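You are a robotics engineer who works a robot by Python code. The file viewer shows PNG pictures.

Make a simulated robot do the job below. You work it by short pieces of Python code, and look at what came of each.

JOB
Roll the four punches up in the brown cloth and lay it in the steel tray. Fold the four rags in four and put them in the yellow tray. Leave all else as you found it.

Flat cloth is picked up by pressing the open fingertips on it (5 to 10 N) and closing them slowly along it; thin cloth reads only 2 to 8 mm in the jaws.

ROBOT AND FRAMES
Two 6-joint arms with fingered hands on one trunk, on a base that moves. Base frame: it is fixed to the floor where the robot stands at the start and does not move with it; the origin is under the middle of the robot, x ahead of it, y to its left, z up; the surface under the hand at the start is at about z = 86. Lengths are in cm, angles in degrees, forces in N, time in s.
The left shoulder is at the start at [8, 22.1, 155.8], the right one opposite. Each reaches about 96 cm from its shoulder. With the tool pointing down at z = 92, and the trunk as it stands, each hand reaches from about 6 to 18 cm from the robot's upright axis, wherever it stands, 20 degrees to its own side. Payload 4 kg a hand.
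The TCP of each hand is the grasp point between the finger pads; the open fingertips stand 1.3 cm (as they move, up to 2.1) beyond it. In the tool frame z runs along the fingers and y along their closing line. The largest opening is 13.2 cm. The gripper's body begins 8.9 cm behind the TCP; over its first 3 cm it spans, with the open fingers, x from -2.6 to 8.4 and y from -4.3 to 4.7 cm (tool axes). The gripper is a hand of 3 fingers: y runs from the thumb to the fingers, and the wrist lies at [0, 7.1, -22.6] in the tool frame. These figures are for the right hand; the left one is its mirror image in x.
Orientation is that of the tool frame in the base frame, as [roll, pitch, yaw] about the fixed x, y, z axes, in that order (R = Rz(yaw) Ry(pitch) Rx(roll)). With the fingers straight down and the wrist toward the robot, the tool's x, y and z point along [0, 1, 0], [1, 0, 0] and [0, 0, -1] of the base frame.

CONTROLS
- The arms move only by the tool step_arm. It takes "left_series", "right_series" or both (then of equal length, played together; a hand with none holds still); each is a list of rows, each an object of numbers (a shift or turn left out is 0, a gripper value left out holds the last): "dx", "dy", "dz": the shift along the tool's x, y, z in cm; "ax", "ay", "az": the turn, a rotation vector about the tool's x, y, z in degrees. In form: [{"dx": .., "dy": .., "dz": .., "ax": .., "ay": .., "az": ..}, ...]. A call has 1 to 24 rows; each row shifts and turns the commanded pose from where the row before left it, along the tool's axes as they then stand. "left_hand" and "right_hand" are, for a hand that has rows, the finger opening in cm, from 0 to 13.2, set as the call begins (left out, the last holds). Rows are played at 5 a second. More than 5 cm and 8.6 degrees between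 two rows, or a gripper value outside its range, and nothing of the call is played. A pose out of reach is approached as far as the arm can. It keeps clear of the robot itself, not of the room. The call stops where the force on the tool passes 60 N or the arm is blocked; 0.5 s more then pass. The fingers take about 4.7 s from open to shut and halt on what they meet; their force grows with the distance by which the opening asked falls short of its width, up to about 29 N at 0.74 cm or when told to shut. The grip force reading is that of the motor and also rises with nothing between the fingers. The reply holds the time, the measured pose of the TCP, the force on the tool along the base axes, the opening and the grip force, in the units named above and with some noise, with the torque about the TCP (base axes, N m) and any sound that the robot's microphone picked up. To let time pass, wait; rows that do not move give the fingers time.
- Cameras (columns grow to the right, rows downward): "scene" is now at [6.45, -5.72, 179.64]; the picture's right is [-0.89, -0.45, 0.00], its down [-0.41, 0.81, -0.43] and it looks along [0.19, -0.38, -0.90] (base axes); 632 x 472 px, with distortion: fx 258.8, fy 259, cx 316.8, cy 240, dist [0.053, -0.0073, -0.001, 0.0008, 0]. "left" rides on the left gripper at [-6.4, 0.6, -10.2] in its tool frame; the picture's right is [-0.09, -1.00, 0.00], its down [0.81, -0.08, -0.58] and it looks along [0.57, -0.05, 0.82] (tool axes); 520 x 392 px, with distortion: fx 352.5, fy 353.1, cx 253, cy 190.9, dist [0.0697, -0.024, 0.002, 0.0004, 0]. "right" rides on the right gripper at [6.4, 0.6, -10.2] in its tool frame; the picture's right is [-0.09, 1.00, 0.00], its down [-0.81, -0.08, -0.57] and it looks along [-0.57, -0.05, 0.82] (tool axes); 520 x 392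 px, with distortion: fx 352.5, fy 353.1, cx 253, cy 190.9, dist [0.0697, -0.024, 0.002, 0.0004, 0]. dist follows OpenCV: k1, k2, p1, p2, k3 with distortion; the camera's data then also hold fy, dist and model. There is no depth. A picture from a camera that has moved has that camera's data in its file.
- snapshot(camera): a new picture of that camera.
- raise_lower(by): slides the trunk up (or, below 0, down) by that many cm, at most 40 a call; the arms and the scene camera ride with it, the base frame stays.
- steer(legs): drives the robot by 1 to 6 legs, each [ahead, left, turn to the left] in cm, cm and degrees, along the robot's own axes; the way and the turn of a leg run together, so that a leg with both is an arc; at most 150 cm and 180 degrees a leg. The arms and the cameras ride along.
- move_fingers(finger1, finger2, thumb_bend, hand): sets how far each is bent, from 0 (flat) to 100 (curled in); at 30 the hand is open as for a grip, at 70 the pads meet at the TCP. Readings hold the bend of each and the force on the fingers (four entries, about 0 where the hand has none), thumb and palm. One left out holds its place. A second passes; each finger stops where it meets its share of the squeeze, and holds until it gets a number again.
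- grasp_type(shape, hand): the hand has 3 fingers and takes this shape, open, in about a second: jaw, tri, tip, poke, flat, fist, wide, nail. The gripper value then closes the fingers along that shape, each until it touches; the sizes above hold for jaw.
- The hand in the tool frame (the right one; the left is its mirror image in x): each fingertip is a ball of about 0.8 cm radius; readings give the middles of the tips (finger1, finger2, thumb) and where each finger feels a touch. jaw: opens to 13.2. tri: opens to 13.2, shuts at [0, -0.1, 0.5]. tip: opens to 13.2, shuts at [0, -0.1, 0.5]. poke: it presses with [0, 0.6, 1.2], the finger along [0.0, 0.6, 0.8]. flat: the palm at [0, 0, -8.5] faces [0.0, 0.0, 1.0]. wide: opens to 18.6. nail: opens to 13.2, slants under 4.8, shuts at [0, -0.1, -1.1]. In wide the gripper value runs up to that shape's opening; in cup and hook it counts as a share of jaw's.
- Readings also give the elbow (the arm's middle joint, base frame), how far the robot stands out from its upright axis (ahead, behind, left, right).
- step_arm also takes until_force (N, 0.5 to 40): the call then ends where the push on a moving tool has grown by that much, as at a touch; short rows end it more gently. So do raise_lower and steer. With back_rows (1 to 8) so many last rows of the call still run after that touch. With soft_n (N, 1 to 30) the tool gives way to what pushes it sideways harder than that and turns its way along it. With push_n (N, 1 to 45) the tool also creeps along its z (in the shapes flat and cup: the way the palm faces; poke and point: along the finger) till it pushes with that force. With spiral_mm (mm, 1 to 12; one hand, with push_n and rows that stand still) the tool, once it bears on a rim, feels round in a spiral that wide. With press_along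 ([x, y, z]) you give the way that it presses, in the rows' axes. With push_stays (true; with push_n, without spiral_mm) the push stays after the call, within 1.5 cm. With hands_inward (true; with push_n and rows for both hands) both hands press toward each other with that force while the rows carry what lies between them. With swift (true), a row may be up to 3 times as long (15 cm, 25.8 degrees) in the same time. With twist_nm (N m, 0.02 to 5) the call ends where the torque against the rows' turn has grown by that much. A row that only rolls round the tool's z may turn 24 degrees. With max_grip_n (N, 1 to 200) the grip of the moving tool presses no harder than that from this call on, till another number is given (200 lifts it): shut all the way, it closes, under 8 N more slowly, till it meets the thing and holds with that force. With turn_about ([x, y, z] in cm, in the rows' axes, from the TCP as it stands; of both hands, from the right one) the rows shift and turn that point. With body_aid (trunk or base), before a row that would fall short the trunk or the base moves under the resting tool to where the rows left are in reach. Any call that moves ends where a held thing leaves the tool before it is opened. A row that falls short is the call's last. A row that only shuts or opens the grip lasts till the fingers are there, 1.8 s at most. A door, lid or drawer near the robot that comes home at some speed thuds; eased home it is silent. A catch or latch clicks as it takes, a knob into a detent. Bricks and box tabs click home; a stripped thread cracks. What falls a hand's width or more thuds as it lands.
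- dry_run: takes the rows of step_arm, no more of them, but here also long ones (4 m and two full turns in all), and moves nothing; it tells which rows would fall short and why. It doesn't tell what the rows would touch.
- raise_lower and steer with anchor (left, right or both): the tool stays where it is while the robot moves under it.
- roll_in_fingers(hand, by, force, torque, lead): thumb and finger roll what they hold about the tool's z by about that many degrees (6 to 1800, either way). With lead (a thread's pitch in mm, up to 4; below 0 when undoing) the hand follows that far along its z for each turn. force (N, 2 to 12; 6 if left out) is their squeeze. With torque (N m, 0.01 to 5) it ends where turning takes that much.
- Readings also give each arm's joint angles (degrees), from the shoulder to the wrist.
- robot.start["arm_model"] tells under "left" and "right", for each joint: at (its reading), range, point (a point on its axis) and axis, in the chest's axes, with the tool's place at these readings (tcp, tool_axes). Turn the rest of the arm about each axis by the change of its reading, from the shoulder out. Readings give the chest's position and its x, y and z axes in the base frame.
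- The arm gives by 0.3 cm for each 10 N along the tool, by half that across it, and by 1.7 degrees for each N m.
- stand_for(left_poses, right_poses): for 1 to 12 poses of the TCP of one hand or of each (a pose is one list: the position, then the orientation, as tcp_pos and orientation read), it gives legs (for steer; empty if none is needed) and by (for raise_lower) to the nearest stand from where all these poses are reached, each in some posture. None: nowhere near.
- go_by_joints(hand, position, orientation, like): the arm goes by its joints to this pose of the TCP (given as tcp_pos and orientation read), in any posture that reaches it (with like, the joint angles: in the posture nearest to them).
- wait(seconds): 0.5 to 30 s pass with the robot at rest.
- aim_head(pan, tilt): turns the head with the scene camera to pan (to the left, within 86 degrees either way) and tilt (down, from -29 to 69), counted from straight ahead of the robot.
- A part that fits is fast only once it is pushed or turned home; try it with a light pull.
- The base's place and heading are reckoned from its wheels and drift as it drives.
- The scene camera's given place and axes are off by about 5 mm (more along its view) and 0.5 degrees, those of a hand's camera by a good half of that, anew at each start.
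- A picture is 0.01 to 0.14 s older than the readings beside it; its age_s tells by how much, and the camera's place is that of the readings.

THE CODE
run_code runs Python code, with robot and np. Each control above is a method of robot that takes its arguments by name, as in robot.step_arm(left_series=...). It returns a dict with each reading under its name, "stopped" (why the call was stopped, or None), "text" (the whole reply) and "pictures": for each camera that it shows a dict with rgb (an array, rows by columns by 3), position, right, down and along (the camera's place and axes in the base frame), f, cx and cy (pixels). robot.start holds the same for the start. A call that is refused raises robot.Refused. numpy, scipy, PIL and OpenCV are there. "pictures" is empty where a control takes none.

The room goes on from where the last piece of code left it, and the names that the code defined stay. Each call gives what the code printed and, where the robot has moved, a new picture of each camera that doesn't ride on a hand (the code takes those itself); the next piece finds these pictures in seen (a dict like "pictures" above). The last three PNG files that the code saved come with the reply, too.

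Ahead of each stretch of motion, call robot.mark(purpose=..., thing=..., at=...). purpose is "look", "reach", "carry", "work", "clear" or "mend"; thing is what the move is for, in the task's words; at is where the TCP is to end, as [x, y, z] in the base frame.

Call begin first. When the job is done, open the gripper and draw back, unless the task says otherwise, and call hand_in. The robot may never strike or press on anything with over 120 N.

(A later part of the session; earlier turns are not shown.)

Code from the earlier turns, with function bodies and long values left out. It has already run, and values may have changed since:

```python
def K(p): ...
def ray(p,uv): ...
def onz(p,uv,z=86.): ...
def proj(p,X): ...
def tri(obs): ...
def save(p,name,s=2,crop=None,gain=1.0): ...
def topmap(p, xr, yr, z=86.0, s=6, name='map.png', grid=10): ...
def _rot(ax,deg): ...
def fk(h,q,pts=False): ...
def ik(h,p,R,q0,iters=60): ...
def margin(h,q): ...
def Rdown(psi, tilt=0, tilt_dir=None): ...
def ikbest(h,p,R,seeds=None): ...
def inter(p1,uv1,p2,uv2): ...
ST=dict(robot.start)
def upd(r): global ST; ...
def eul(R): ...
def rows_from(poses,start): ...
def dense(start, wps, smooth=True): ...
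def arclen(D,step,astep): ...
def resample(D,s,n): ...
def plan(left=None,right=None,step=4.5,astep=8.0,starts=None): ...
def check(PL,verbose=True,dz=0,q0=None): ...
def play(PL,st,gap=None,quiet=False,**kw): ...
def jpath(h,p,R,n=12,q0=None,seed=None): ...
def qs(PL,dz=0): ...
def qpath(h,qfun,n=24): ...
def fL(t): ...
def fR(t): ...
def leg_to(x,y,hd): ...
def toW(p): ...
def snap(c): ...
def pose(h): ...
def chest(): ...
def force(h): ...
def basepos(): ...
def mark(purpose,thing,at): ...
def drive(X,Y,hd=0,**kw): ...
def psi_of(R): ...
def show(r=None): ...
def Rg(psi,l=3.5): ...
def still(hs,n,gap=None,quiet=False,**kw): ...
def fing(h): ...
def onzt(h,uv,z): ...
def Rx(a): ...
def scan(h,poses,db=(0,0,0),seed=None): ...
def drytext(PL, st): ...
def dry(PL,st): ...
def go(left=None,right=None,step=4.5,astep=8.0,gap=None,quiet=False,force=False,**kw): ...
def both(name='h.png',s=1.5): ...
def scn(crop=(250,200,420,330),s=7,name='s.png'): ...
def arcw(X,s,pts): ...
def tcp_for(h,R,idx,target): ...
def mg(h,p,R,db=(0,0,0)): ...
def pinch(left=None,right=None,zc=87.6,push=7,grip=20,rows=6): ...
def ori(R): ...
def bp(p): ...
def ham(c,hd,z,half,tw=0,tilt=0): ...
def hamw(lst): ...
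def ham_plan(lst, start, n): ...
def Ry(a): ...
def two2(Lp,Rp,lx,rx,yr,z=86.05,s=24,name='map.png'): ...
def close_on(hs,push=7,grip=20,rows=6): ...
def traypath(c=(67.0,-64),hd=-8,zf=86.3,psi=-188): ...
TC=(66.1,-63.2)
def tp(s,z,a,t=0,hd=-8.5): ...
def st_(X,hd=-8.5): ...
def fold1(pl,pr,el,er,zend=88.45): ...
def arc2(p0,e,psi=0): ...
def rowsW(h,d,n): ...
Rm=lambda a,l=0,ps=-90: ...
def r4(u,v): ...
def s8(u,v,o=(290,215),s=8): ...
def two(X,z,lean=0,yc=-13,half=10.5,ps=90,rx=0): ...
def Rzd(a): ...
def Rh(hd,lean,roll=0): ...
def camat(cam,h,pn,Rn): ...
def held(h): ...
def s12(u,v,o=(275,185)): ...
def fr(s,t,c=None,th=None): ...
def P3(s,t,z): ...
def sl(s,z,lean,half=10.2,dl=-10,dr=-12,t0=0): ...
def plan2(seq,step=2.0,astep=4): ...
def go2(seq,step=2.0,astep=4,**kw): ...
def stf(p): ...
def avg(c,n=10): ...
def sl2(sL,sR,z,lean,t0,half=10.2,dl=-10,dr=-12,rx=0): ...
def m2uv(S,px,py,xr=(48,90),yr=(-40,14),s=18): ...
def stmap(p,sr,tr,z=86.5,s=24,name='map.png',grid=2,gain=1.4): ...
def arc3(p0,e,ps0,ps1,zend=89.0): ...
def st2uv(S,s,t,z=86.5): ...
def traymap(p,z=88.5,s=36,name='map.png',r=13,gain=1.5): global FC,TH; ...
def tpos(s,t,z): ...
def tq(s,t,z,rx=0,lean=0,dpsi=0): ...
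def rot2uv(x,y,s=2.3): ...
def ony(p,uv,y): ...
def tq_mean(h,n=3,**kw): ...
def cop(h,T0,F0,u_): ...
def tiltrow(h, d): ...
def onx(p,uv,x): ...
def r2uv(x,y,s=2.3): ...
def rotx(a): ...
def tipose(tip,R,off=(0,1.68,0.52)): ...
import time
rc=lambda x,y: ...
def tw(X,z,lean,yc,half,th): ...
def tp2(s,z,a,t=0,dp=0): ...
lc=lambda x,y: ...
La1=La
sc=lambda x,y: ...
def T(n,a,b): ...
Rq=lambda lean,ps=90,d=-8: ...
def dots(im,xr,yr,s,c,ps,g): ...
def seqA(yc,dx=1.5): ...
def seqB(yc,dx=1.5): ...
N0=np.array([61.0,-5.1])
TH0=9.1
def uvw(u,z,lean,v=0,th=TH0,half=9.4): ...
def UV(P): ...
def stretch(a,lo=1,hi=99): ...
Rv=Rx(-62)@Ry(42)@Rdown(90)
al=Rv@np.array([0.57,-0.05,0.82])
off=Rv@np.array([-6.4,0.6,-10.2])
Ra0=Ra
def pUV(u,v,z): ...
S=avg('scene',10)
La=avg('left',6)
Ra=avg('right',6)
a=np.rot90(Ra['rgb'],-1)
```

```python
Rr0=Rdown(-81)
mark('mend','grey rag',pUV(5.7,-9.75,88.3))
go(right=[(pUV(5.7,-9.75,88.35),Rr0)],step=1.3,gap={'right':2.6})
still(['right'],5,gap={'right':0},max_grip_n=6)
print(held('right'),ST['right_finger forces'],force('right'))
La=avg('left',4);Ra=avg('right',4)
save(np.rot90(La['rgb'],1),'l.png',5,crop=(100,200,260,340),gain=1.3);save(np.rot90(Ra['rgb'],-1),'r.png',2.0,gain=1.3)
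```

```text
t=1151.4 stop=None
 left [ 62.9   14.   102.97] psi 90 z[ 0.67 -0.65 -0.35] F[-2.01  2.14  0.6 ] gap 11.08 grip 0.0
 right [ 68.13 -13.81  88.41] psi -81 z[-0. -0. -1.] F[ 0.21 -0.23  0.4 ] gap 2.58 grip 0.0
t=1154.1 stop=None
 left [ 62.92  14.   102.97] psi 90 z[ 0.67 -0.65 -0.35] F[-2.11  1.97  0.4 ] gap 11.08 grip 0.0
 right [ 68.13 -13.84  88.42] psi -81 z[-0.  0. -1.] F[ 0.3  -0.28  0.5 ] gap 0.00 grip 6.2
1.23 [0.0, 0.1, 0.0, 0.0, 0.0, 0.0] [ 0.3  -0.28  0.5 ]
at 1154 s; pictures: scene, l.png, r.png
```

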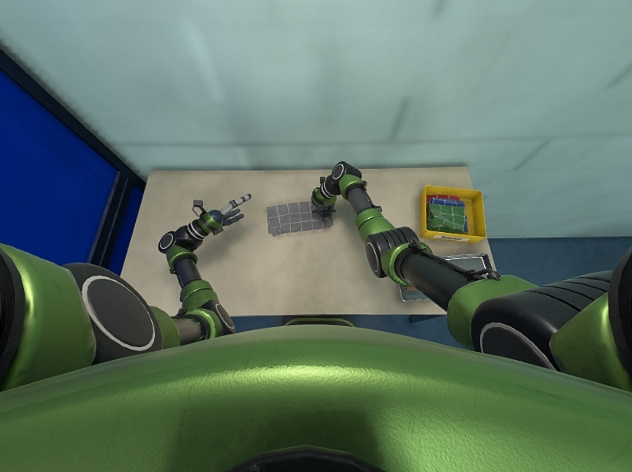

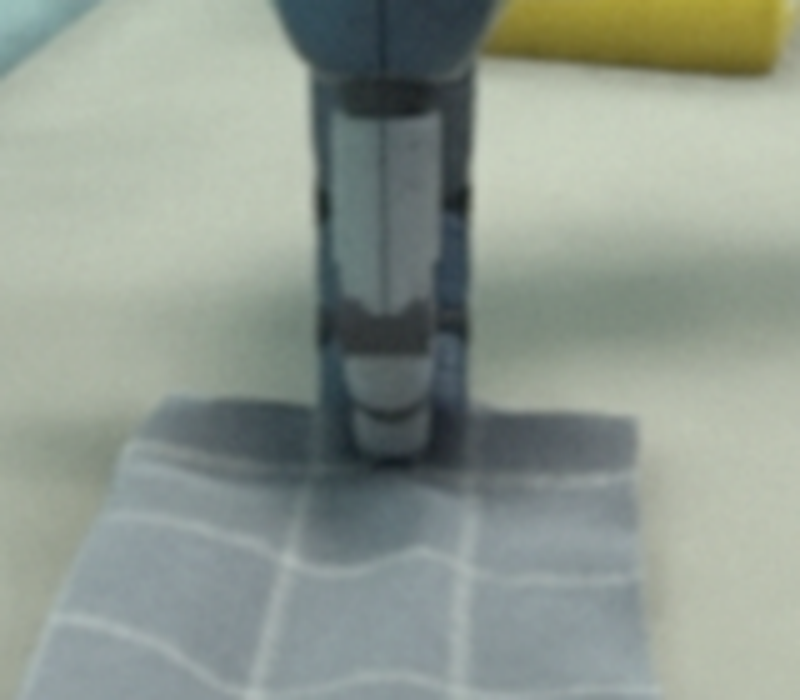

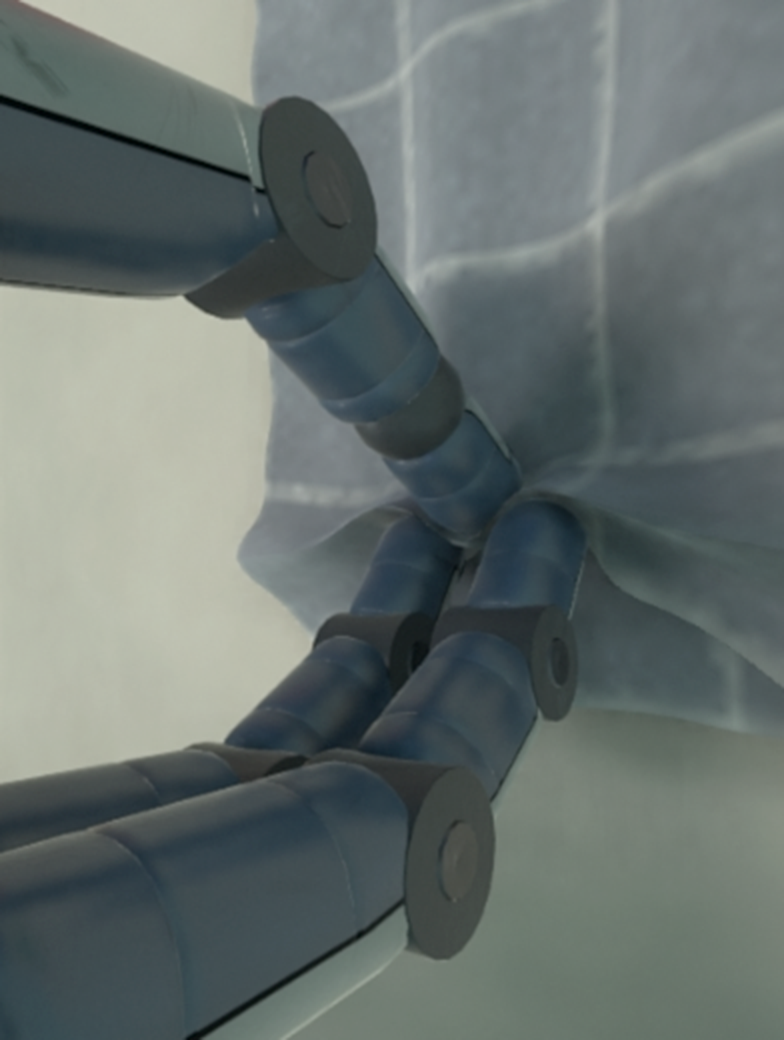

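```python
Rt_=Rdown(-81,28,-81)
mark('mend','grey rag',pUV(5.7,-9.3,90.4))
go(right=[(pUV(5.7,-9.45,89.7),Rdown(-81,10,-81)),(pUV(5.7,-9.3,90.4),Rt_)],step=1.0,astep=6)
print(held('right'))
Ra=avg('right',4);save(np.rot90(Ra['rgb'],-1),'r0.png',2.0,gain=1.3)
still(['right'],4,gap={'right':3.4},max_grip_n=20)
time.sleep(0.6)
La=avg('left',4);Ra=avg('right',4)
save(np.rot90(La['rgb'],1),'l.png',2.3,gain=1.3);save(np.rot90(Ra['rgb'],-1),'r.png',2.0,gain=1.3)
```

```text
t=1155.8 stop=None
 left [ 62.91  14.01 102.97] psi 90 z[ 0.67 -0.65 -0.35] F[-2.11  1.97  1.  ] gap 11.08 grip 0.0
 right [ 68.12 -13.38  90.38] psi -81 z[ 0.07 -0.46 -0.88] F[-0.13 -1.07 -0.1 ] gap 0.00 grip 5.8
1.19
t=1158.1 stop=None
 left [ 62.91  14.03 102.96] psi 90 z[ 0.67 -0.65 -0.35] F[-2.31  2.43  0.9 ] gap 11.08 grip 0.0
 right [ 68.07 -13.36  90.4 ] psi -81 z[ 0.07 -0.46 -0.88] F[-0.13 -0.85  0.2 ] gap 3.33 grip 0.1
at 1158 s; pictures: scene, r0.png, l.png, r.png
```

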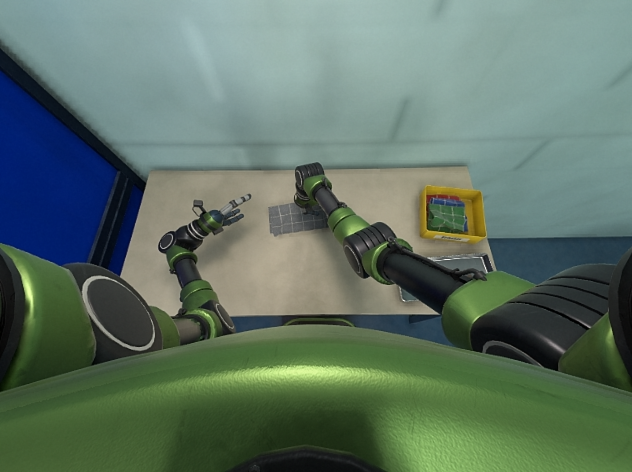

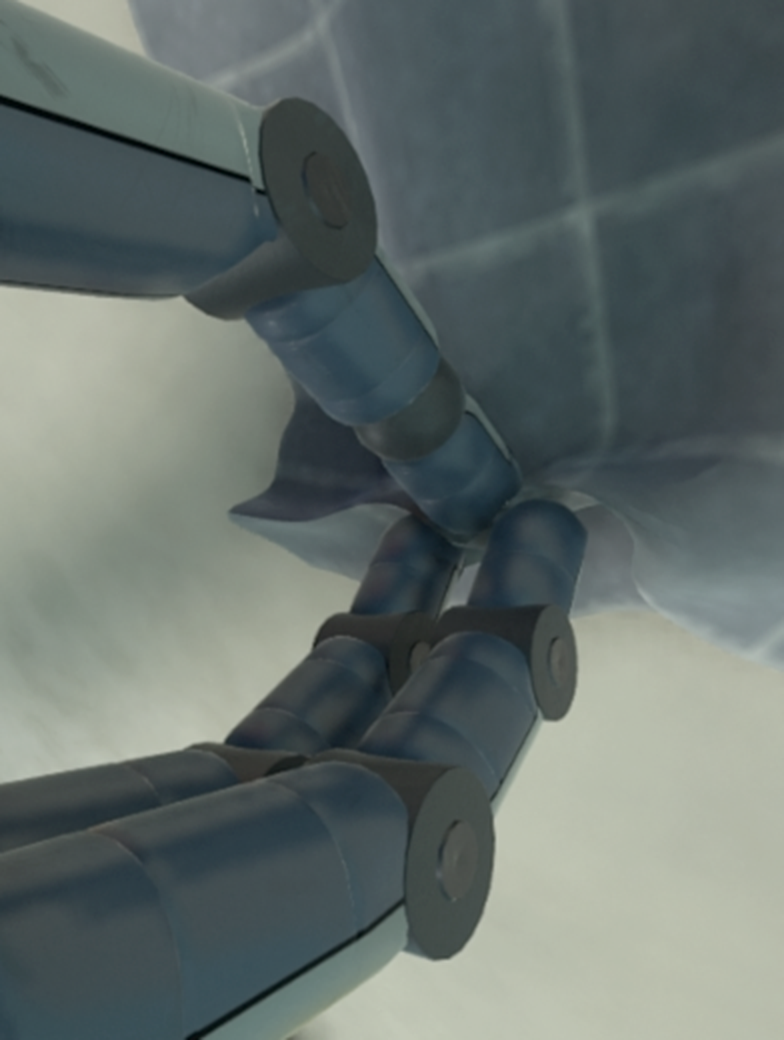

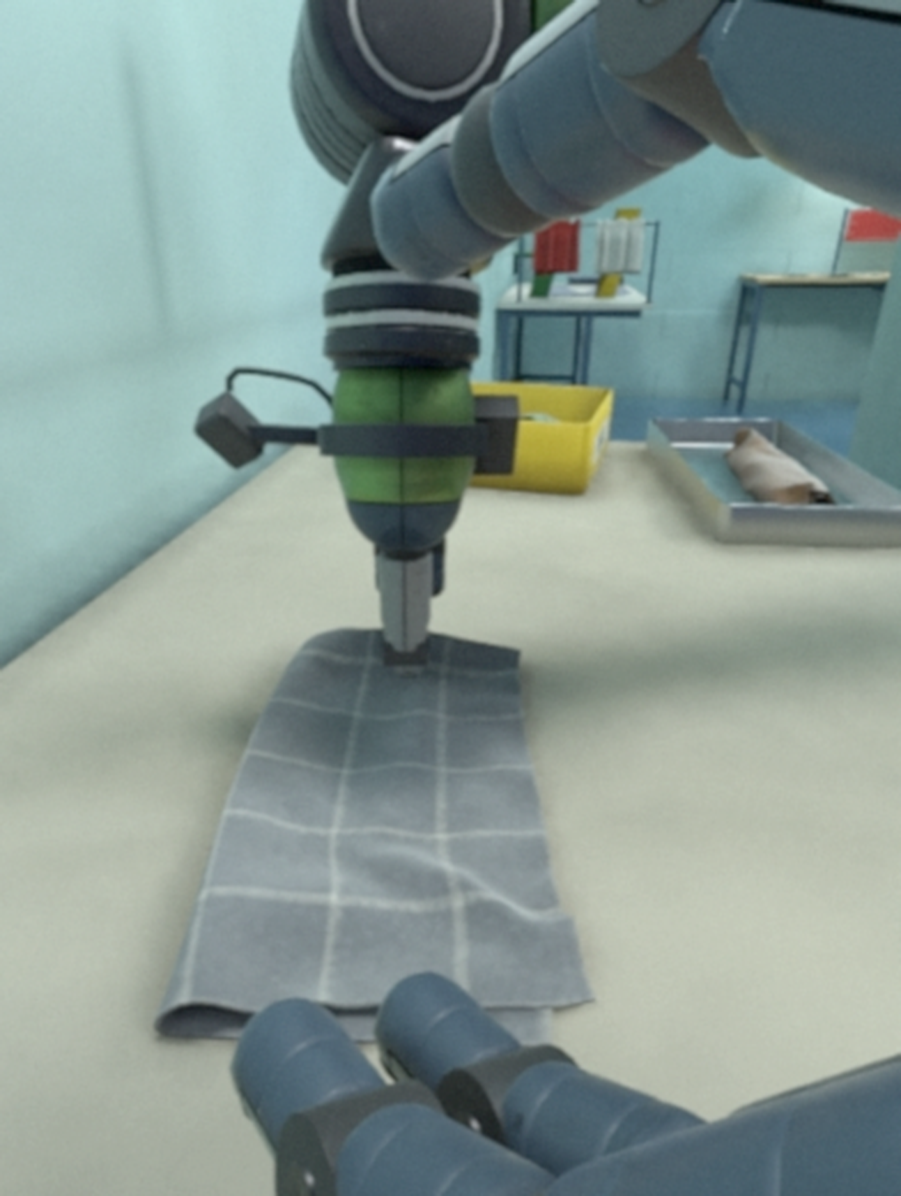

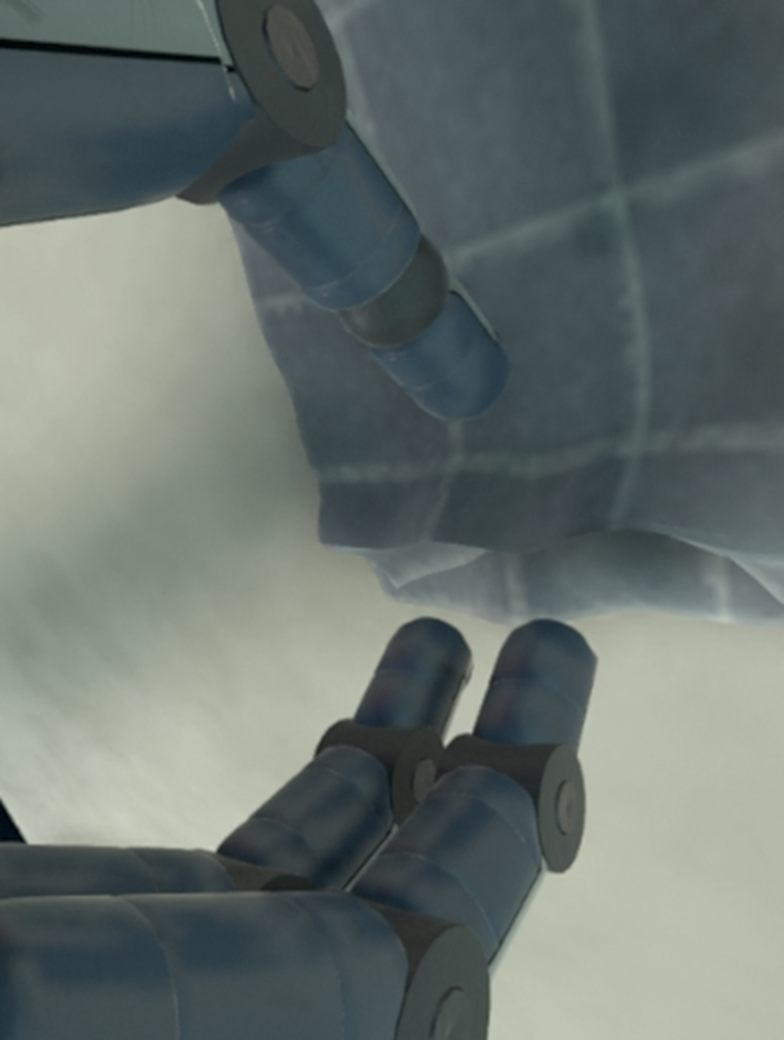

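```python
mark('reach','grey rag',pUV(6.0,-11,92))
go(right=[(pUV(5.9,-10.2,91.8),Rdown(-81,14,-81)),(pUV(6.0,-11,92),Rr0)],step=1.5,astep=7)
time.sleep(0.6)
S=avg('scene',8);La=avg('left',4);Ra=avg('right',6)
topmap(S,(50,85),(-25,20),z=86.3,s=24,name='m.png',grid=5)
save(np.rot90(La['rgb'],1),'l.png',2.3,gain=1.3);save(np.rot90(Ra['rgb'],-1),'r.png',2.0,gain=1.3)
```

```text
t=1159.4 stop=None
 left [ 62.92  13.98 102.98] psi 90 z[ 0.67 -0.65 -0.35] F[-2.33  1.98  0.3 ] gap 11.08 grip 0.1
 right [ 68.61 -15.08  92.02] psi -81 z[ 0. -0. -1.] F[-0.14 -0.04  0.1 ] gap 3.33 grip 0.1
at 1159 s; pictures: scene, m.png, l.png, r.png
```

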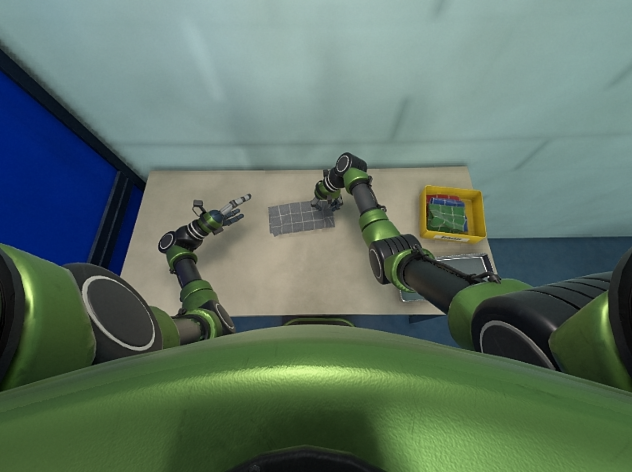

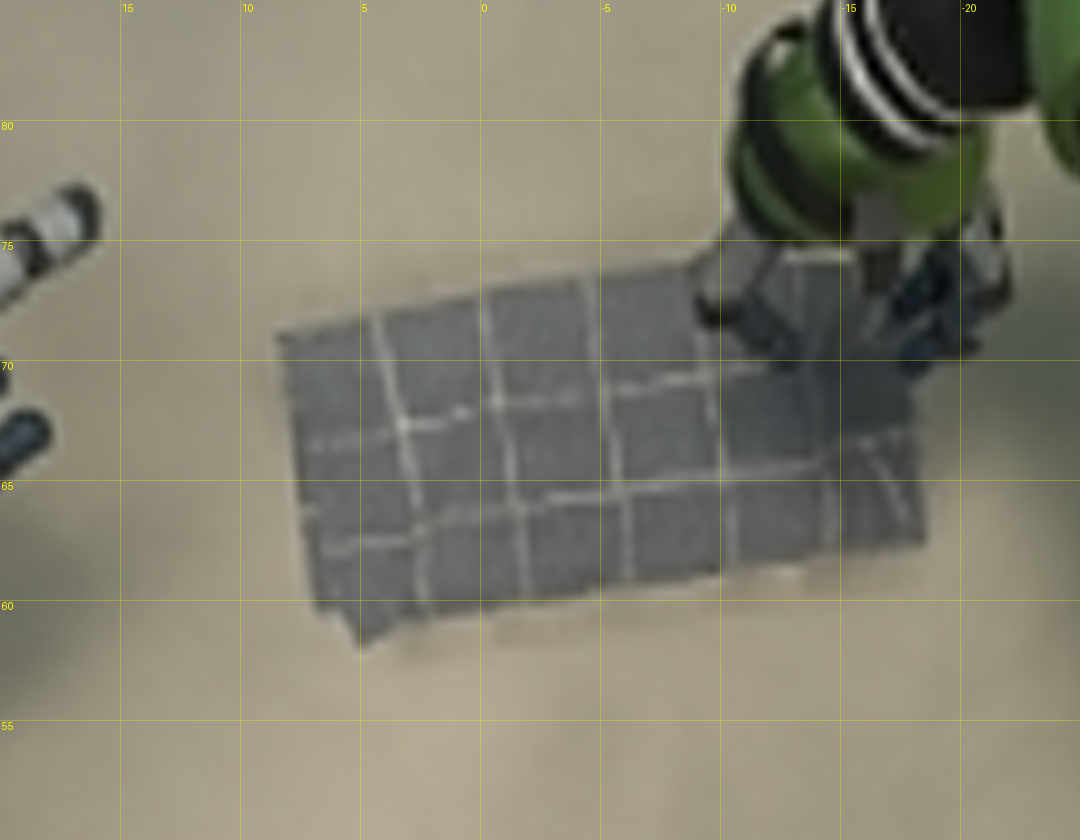

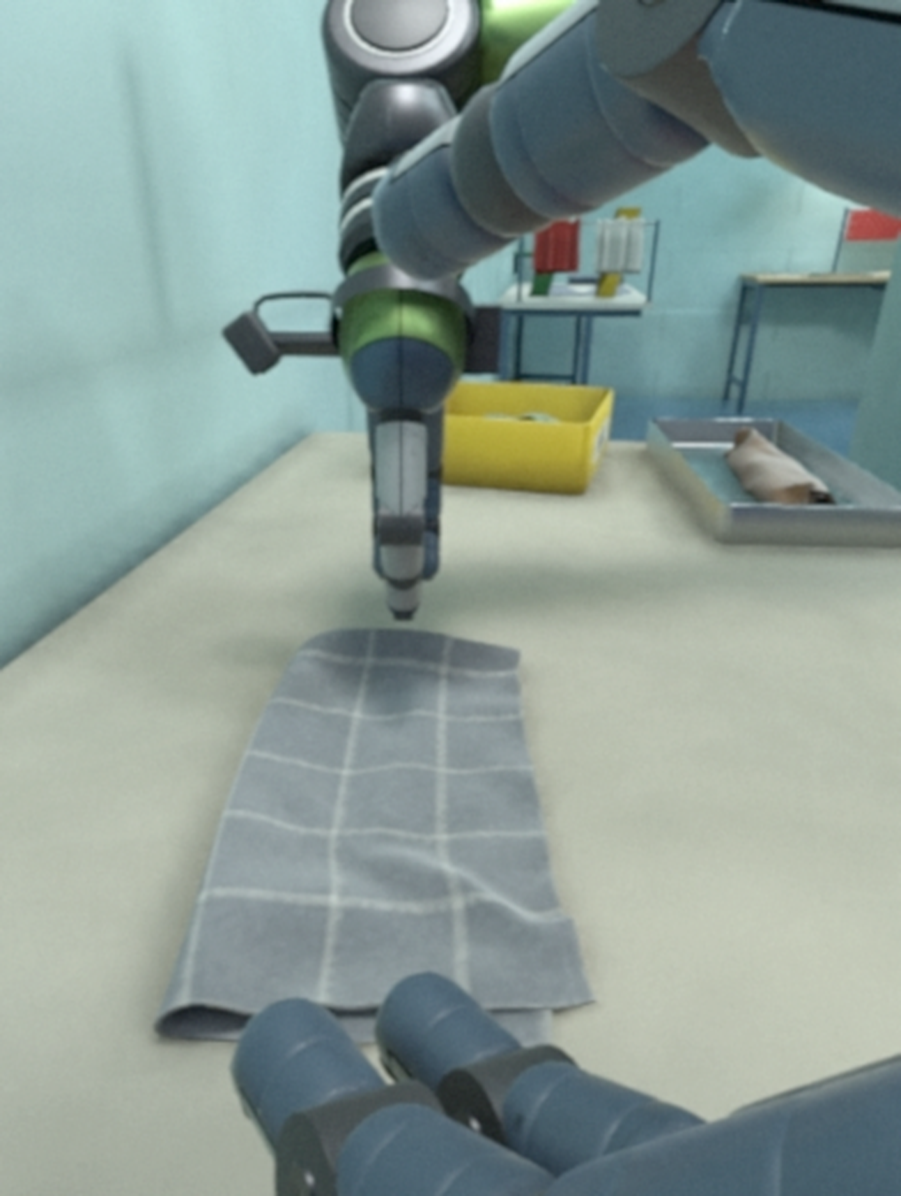

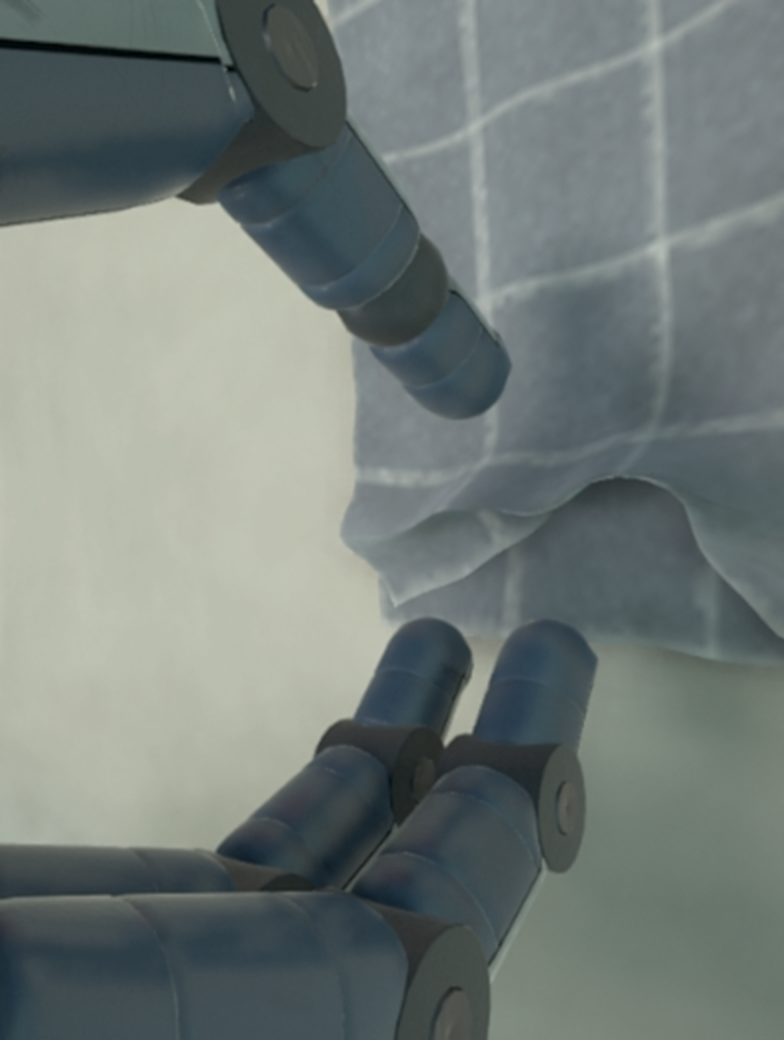

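```python
print(ST['stands out'],ST['trunk travel left (down, up)'],ST['head pan, tilt'])
def tp3(sig,z,lean,lat=0,dp=0):
    a=np.radians(-8.5);u=np.array([np.cos(a),np.sin(a)]);f=np.array([u[1],-u[0]])
    q=np.array(TC)+sig*f+lat*u
    return ([q[0],q[1],z],Rzd(dp)@Rdown(81.5,lean,-98.5))
LAY=[(-5.5,119,6),(-7.2,116.2,3),(-8.3,114.2,0),(-8.5,112.2,0),(-5.5,111.1,2),(-1.5,109.5,4),(2.6,106.8,5),(5.4,103.4,4),(4.9,101,0),(2.7,99.5,-6),(0.2,97.7,-12),(-1.7,95.9,-16),(-2.4,94.9,-17)]
c,C=chest();print(c,C)
for Yb in (-45,-50,-55,-60):
    cc=c+[0,Yb-basepos()[1],0];q=np.array([-10,30,0,70,40,-95,90.]);out=[]
    for w in LAY:
        p,R=tp3(*w,lat=-0.5);q,e=ik('left',C.T@(np.array(p)-cc),C.T@R,q);out.append((round(margin('left',q)),round(e,1)))
        if w==LAY[0]: q_0=q.copy()
    print(Yb,out,np.round(q_0),np.round(q))
```

```text
[68.0, 29.0, 50.0, 31.0] [-81.2, 2.8] [0.0, 68.0]
[ 10.35 -11.82 155.95] [[ 1. -0.  0.]
 [ 0.  1.  0.]
 [-0. -0.  1.]]
-45 [(17, 0.0), (17, 0.0), (18, 0.0), (20, 0.0), (24, 0.0), (30, 0.0), (38, 0.0), (45, 0.0), (40, 0.0), (37, 0.0), (32, 0.0), (25, 0.0), (19, 0.0)] [-27.  35.   0.  84.  43. -98. 123.] [-38.  49.   0.  21.  23. -60. 110.]
-50 [(13, 0.0), (13, 0.0), (13, 0.0), (15, 0.0), (20, 0.0), (25, 0.0), (32, 0.0), (39, 0.0), (41, 0.0), (41, 0.0), (41, 0.0), (42, 0.0), (42, 0.0)] [ -23.   32.    0.   89.   46. -102.  122.] [-35.  36.   0.  44.  22. -71. 110.]
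-55 [(8, 0.0), (9, 0.0), (9, 0.0), (11, 0.0), (15, 0.0), (21, 0.0), (27, 0.0), (34, 0.0), (36, 0.0), (35, 0.0), (35, 0.0), (37, 0.0), (38, 0.0)] [ -18.   29.    0.   94.   48. -107.  120.] [-30.  30.   0.  55.  22. -77. 108.]
-60 [(4, 0.0), (5, 0.0), (5, 0.0), (7, 0.0), (11, 0.0), (16, 0.0), (23, 0.0), (29, 0.0), (31, 0.0), (31, 0.0), (31, 0.0), (32, 0.0), (34, 0.0)] [ -12.   28.    0.   97.   50. -111.  118.] [-26.  25.   0.  63.  22. -81. 105.]
at 1159 s; pictures: none, as the robot has not moved
```

```python
Rvr=Rx(62)@Ry(42)@Rdown(-90);Rl0=Rdown(97.5)
mark('reach','grey rag',[65.4,4.0,92])
Lw=[([64.5,7,98],Rx(-22)@Ry(14)@Rdown(95)),([65.4,4.2,92],Rl0)]
Rw=[([68,-17.5,97],Rdown(-82,6,60)),([63,-35,105],Rx(30)@Ry(25)@Rdown(-88)),([59,-50,107],Rvr)]
PL,st=plan(left=Lw,right=Rw);print(drytext(PL,st));check(PL)
```

```text
every row is in reach
left rows 11 min margin 19 err 0.00 maxjump 6 end q [  1.  14.   0.  72.  40. -83.  93.]
right rows 11 min margin 2 err 0.01 maxjump 12 end q [  53.   10.    0.   67.  104. -113.   64.]
at 1159 s; pictures: scene
```

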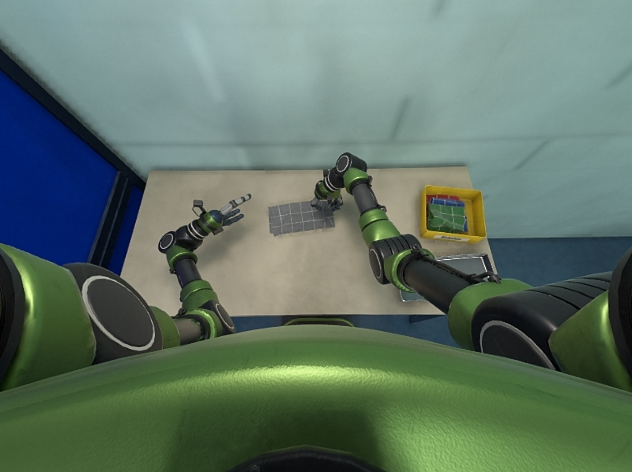

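```python
Rvr=Rx(60)@Ry(49)@Rdown(-90)
Rw=[([68,-17.5,97],Rdown(-82,6,60)),([64,-35,105],Rx(30)@Ry(28)@Rdown(-88)),([61,-50,107],Rvr)]
PL,st=plan(left=Lw,right=Rw);check(PL)
go(left=Lw,right=Rw,gap={'left':3.4,'right':11})
time.sleep(0.6)
S=avg('scene',8);La=avg('left',6);Ra=avg('right',6)
topmap(S,(50,85),(-25,20),z=86.3,s=24,name='m.png',grid=5)
save(np.rot90(La['rgb'],1),'l.png',2.0,gain=1.3);save(np.rot90(Ra['rgb'],-1),'r.png',2.3,gain=1.3)
```

```text
left rows 11 min margin 19 err 0.00 maxjump 6 end q [  1.  14.   0.  72.  40. -83.  93.]
right rows 11 min margin 8 err 0.01 maxjump 12 end q [  52.    8.    0.   69.  105. -107.   58.]
t=1163.1 stop=None
 left [65.43  4.14 92.05] psi 98 z[ 0. -0. -1.] F[ 2.21 -1.79 -2.5 ] gap 3.39 grip 0.0
 right [ 61.02 -49.98 106.9 ] psi -90 z[ 0.76  0.56 -0.33] F[ 1.22  0.35 -1.7 ] gap 10.93 grip 0.1
at 1163 s; pictures: scene, m.png, l.png, r.png
```

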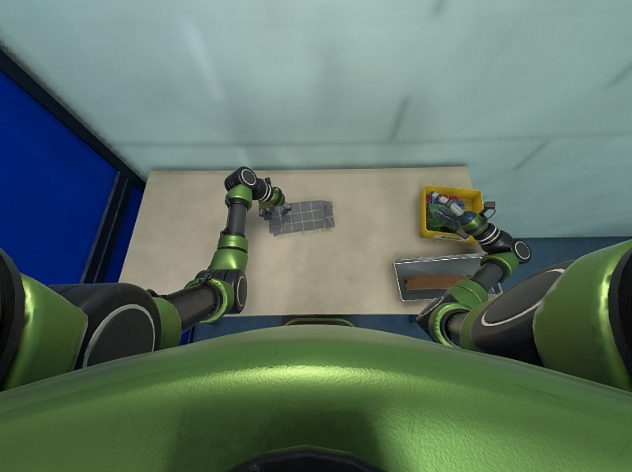

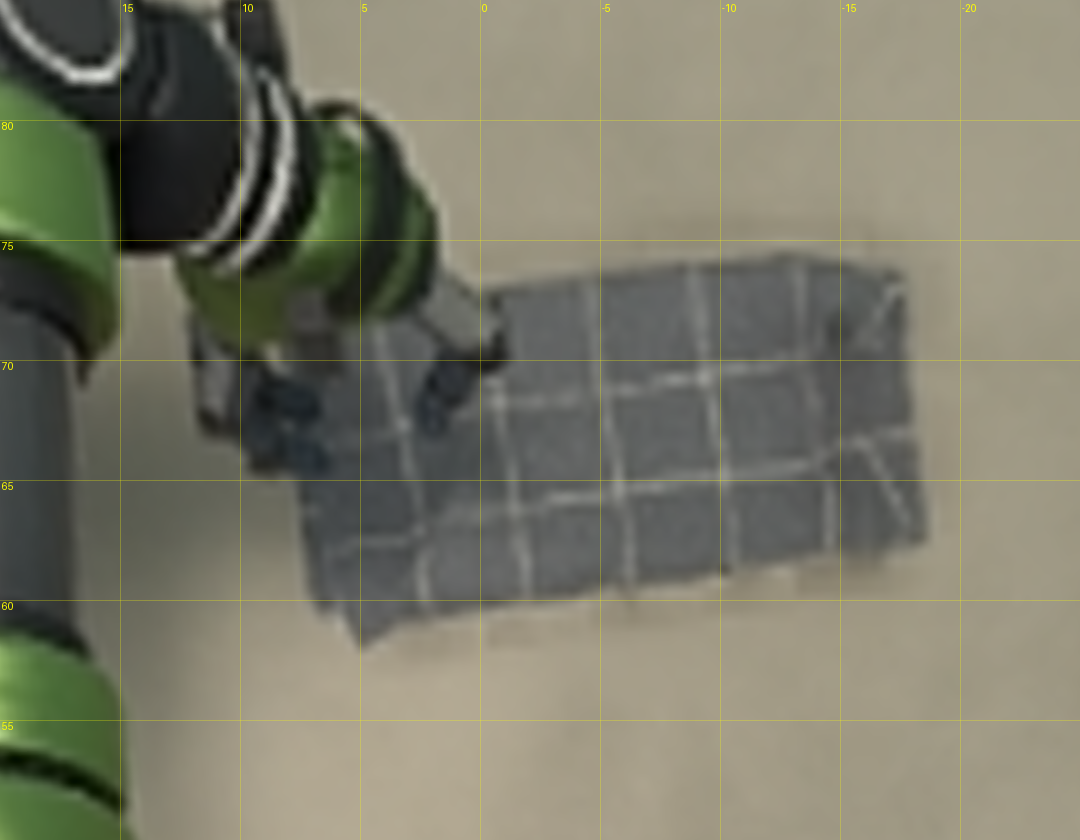

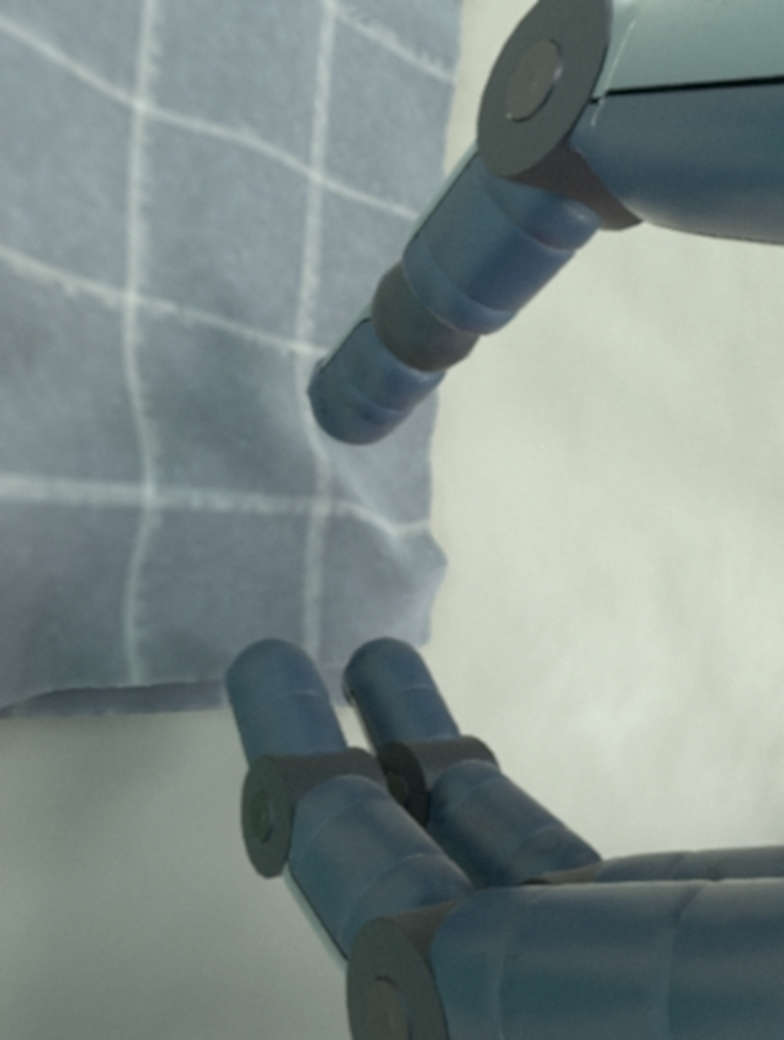

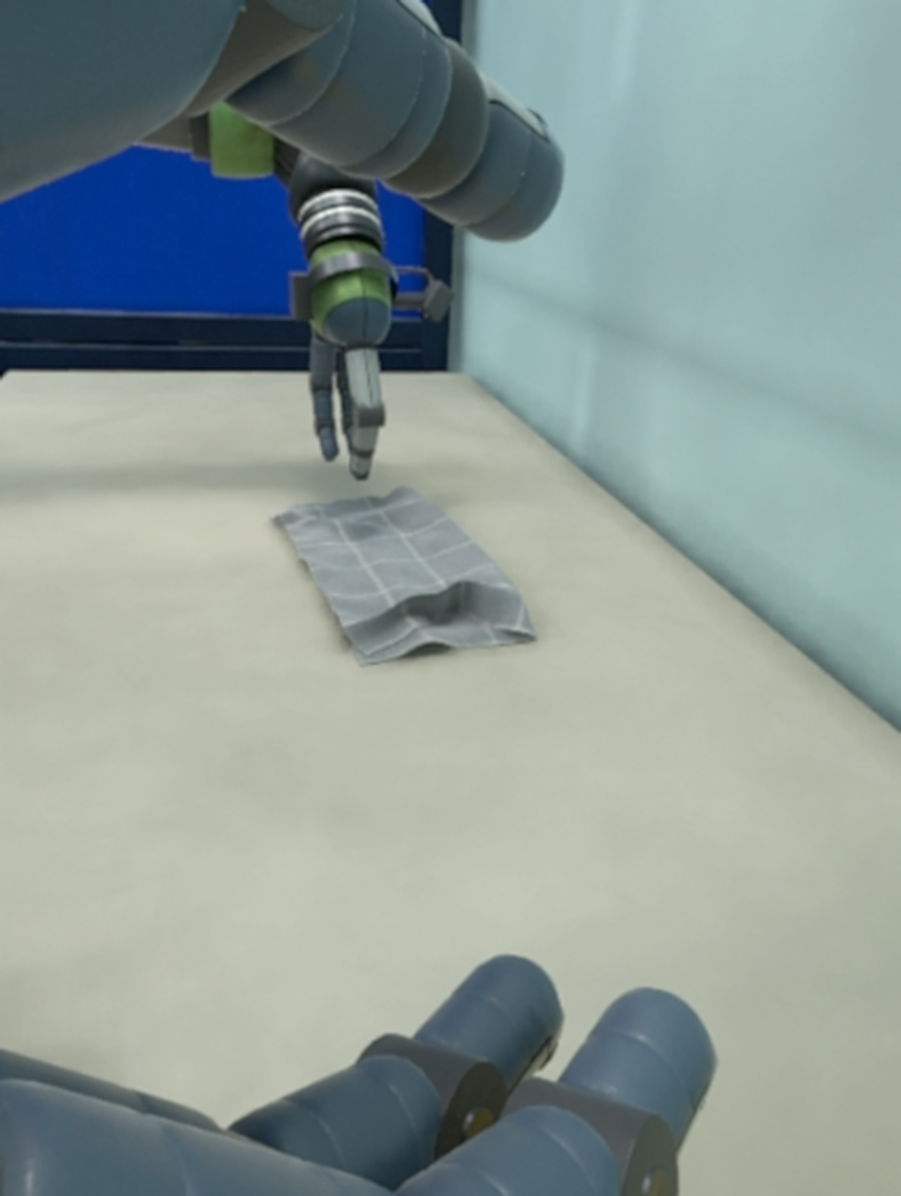

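```python
for nm,l,z in (('low edge',(220,709),86.2),('low edge',(100,713),86.2),('low edge',(5,718),86.2),('top edge',(220,681),86.6),('top edge l2',(133,686),86.7),('top edge',(50,690),87.2),('top edge l1',(311,665),86.6),('corner',(428,642),86.5),('hem',(432,450),86.5),('hem',(444,160),86.5),('l1s1',(320,507),86.6),('l2s1',(150,497),86.6)):
    print(nm,rot2uv(*l,s=2.0),np.round(onz(La,rot2uv(*l,s=2.0),z),2))
for nm,m in (('crease L',(277,333)),('crease',(378,314)),('crease',(485,293)),('near L',(318,610)),('near',(425,617)),('near',(528,600))):
    P=np.array([85-m[1]/24,20-m[0]/24,86.3]);print(nm,P,onz(S,proj(S,P)[0],87.2 if 'crease' in nm else 86.3))
print(ST['left_fingertips'])
topmap(La,(56,73),(-4,11),z=86.5,s=56,name='m.png',grid=2)
```

```text
low edge (164.5, 110.0) [64.38  8.11 86.2 ]
low edge (162.5, 50.0) [67.07  8.4  86.2 ]
low edge (160.0, 2.5) [68.84  8.62 86.2 ]
top edge (178.5, 110.0) [64.71  7.42 86.6 ]
top edge l2 (176.0, 66.5) [66.67  7.71 86.7 ]
top edge (174.0, 25.0) [68.37  7.86 87.2 ]
top edge l1 (186.5, 155.5) [62.4   6.78 86.6 ]
corner (198.0, 214.0) [58.71  5.71 86.5 ]
hem (294.0, 216.0) [59.77  0.34 86.5 ]
hem (439.0, 222.0) [61.21 -7.79 86.5 ]
l1s1 (265.5, 160.0) [63.03  2.84 86.6 ]
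l2s1 (270.5, 75.0) [67.21  3.67 86.6 ]
crease L [71.12  8.46 86.3 ] [70.62  8.26 87.2 ]
crease [71.92  4.25 86.3 ] [71.41  4.09 87.2 ]
crease [72.79 -0.21 86.3 ] [72.27 -0.32 87.2 ]
near L [59.58  6.75 86.3 ] [59.58  6.75 86.3 ]
near [59.29  2.29 86.3 ] [59.29  2.29 86.3 ]
near [60.  -2.  86.3] [60.  -2.  86.3]
[[-1.24, 2.54, 0.63], [1.25, 2.47, 0.5], [-0.02, -2.56, 0.3]]
at 1163 s; pictures: m.png
```

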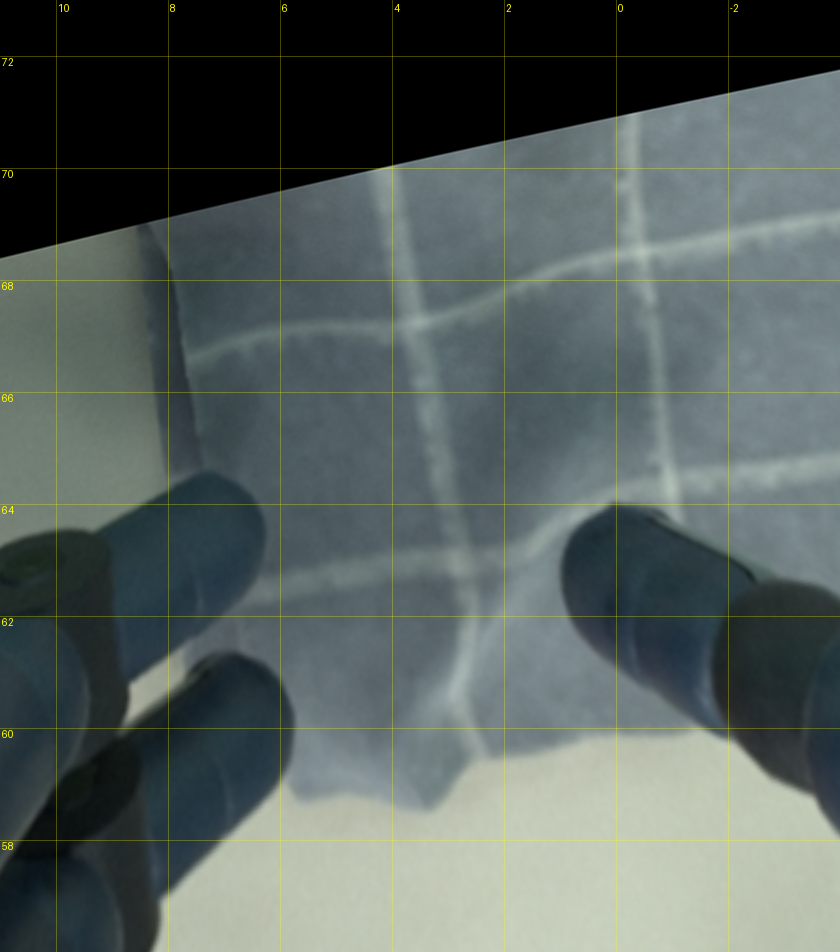

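```python
mark('reach','grey rag',[65.15,4.17,87.7])
pinch(left=((65.15,4.17),Rl0),rows=9)
print(held('left'),ST['left_finger forces'],ST['left_fingertips'])
La=avg('left',4);Ra=avg('right',4)
save(np.rot90(La['rgb'],1),'l.png',2.0,gain=1.3);save(np.rot90(Ra['rgb'],-1),'r.png',5,crop=(90,160,260,310),gain=1.3)
```

```text
pressed {'left': (array([65.14,  4.17, 87.55]), array([-0.31,  0.06,  6.  ]))}
t=1171.3 stop=None
 left [65.18  4.15 87.65] psi 98 z[ 0.01  0.   -1.  ] F[ 0.49 -0.15  7.6 ] gap 0.00 grip 19.5
 right [ 60.99 -50.   106.91] psi -90 z[ 0.76  0.56 -0.33] F[ 1.05  0.45 -1.9 ] gap 10.93 grip 0.0
1.69 [0.0, 0.0, 0.0, 0.0, 0.0, 0.0] [[-1.21, 1.0, 0.58], [1.21, 1.11, 0.54], [-0.06, -0.63, 0.52]]
at 1171 s; pictures: scene, l.png, r.png
```

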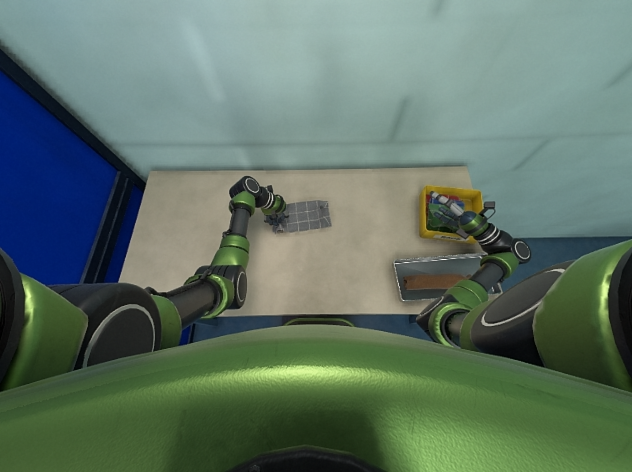

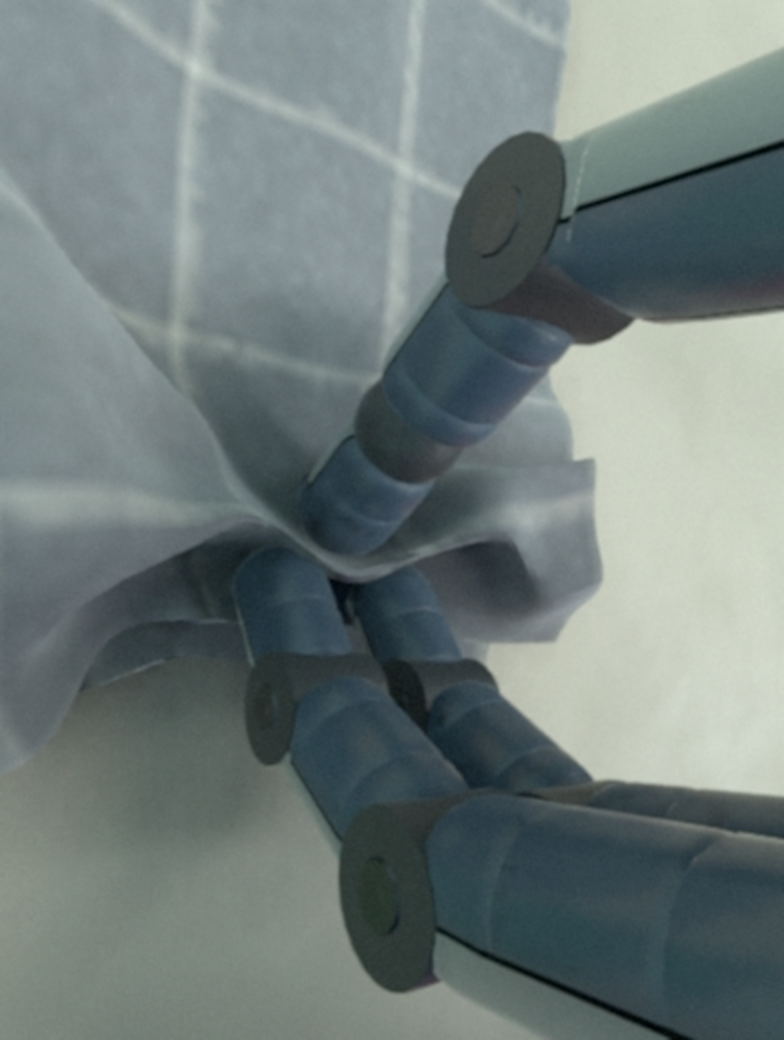

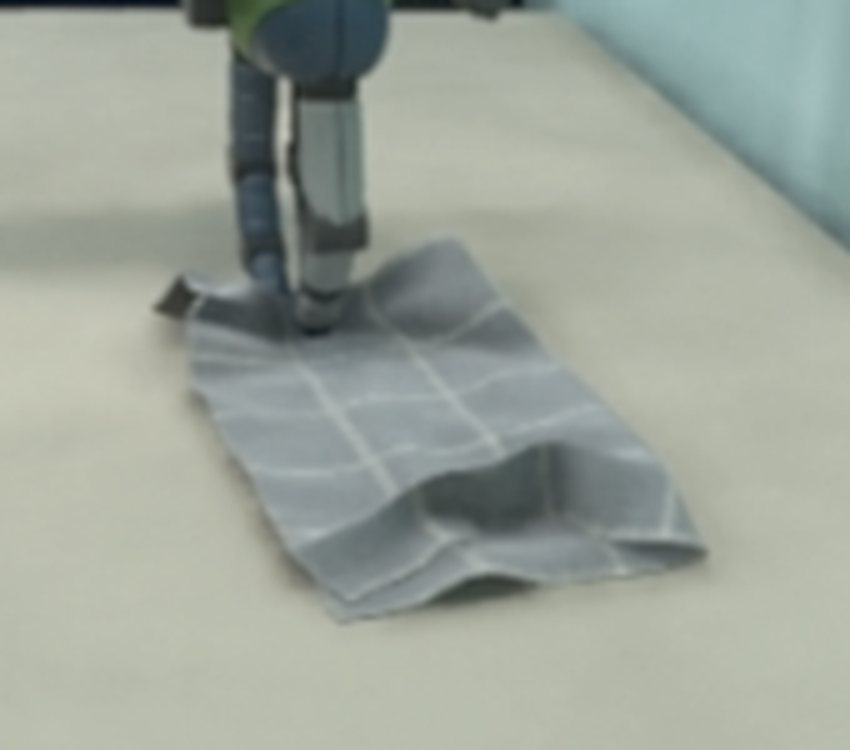

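```python
Lw=[([65.3,3.4,91],Rl0),([65.7,0.8,98],Rdown(97.5,2,-82.5)),([66.1,-3,107],Rdown(97,5,-82.5)),([66.3,-7.5,116],Rdown(96,6,-84))]
PL,st=plan(left=Lw,step=2.0);check(PL)
mark('carry','grey rag',Lw[-1][0])
go(left=Lw,step=2.0)
time.sleep(1.5)
S=avg('scene',8);La=avg('left',4);Ra=avg('right',6)
save(S,'s.png',8,crop=(250,150,370,250),gain=1.2)
save(np.rot90(La['rgb'],1),'l.png',2.0,gain=1.3);save(np.rot90(Ra['rgb'],-1),'r.png',2.3,gain=1.3);print(held('left'))
```

```text
left rows 16 min margin 13 err 0.00 maxjump 4 end q [ -10.   22.    0.  100.   45. -102.  124.]
t=1175.9 stop=None
 left [ 66.26  -7.47 115.7 ] psi 96 z[ 0.01 -0.1  -0.99] F[-0.26 -0.88 -0.5 ] gap 0.00 grip 20.3
 right [ 61.02 -50.   106.9 ] psi -90 z[ 0.76  0.56 -0.33] F[ 1.05  0.45 -1.5 ] gap 10.93 grip 0.1
1.33
at 1176 s; pictures: scene, s.png, l.png, r.png
```

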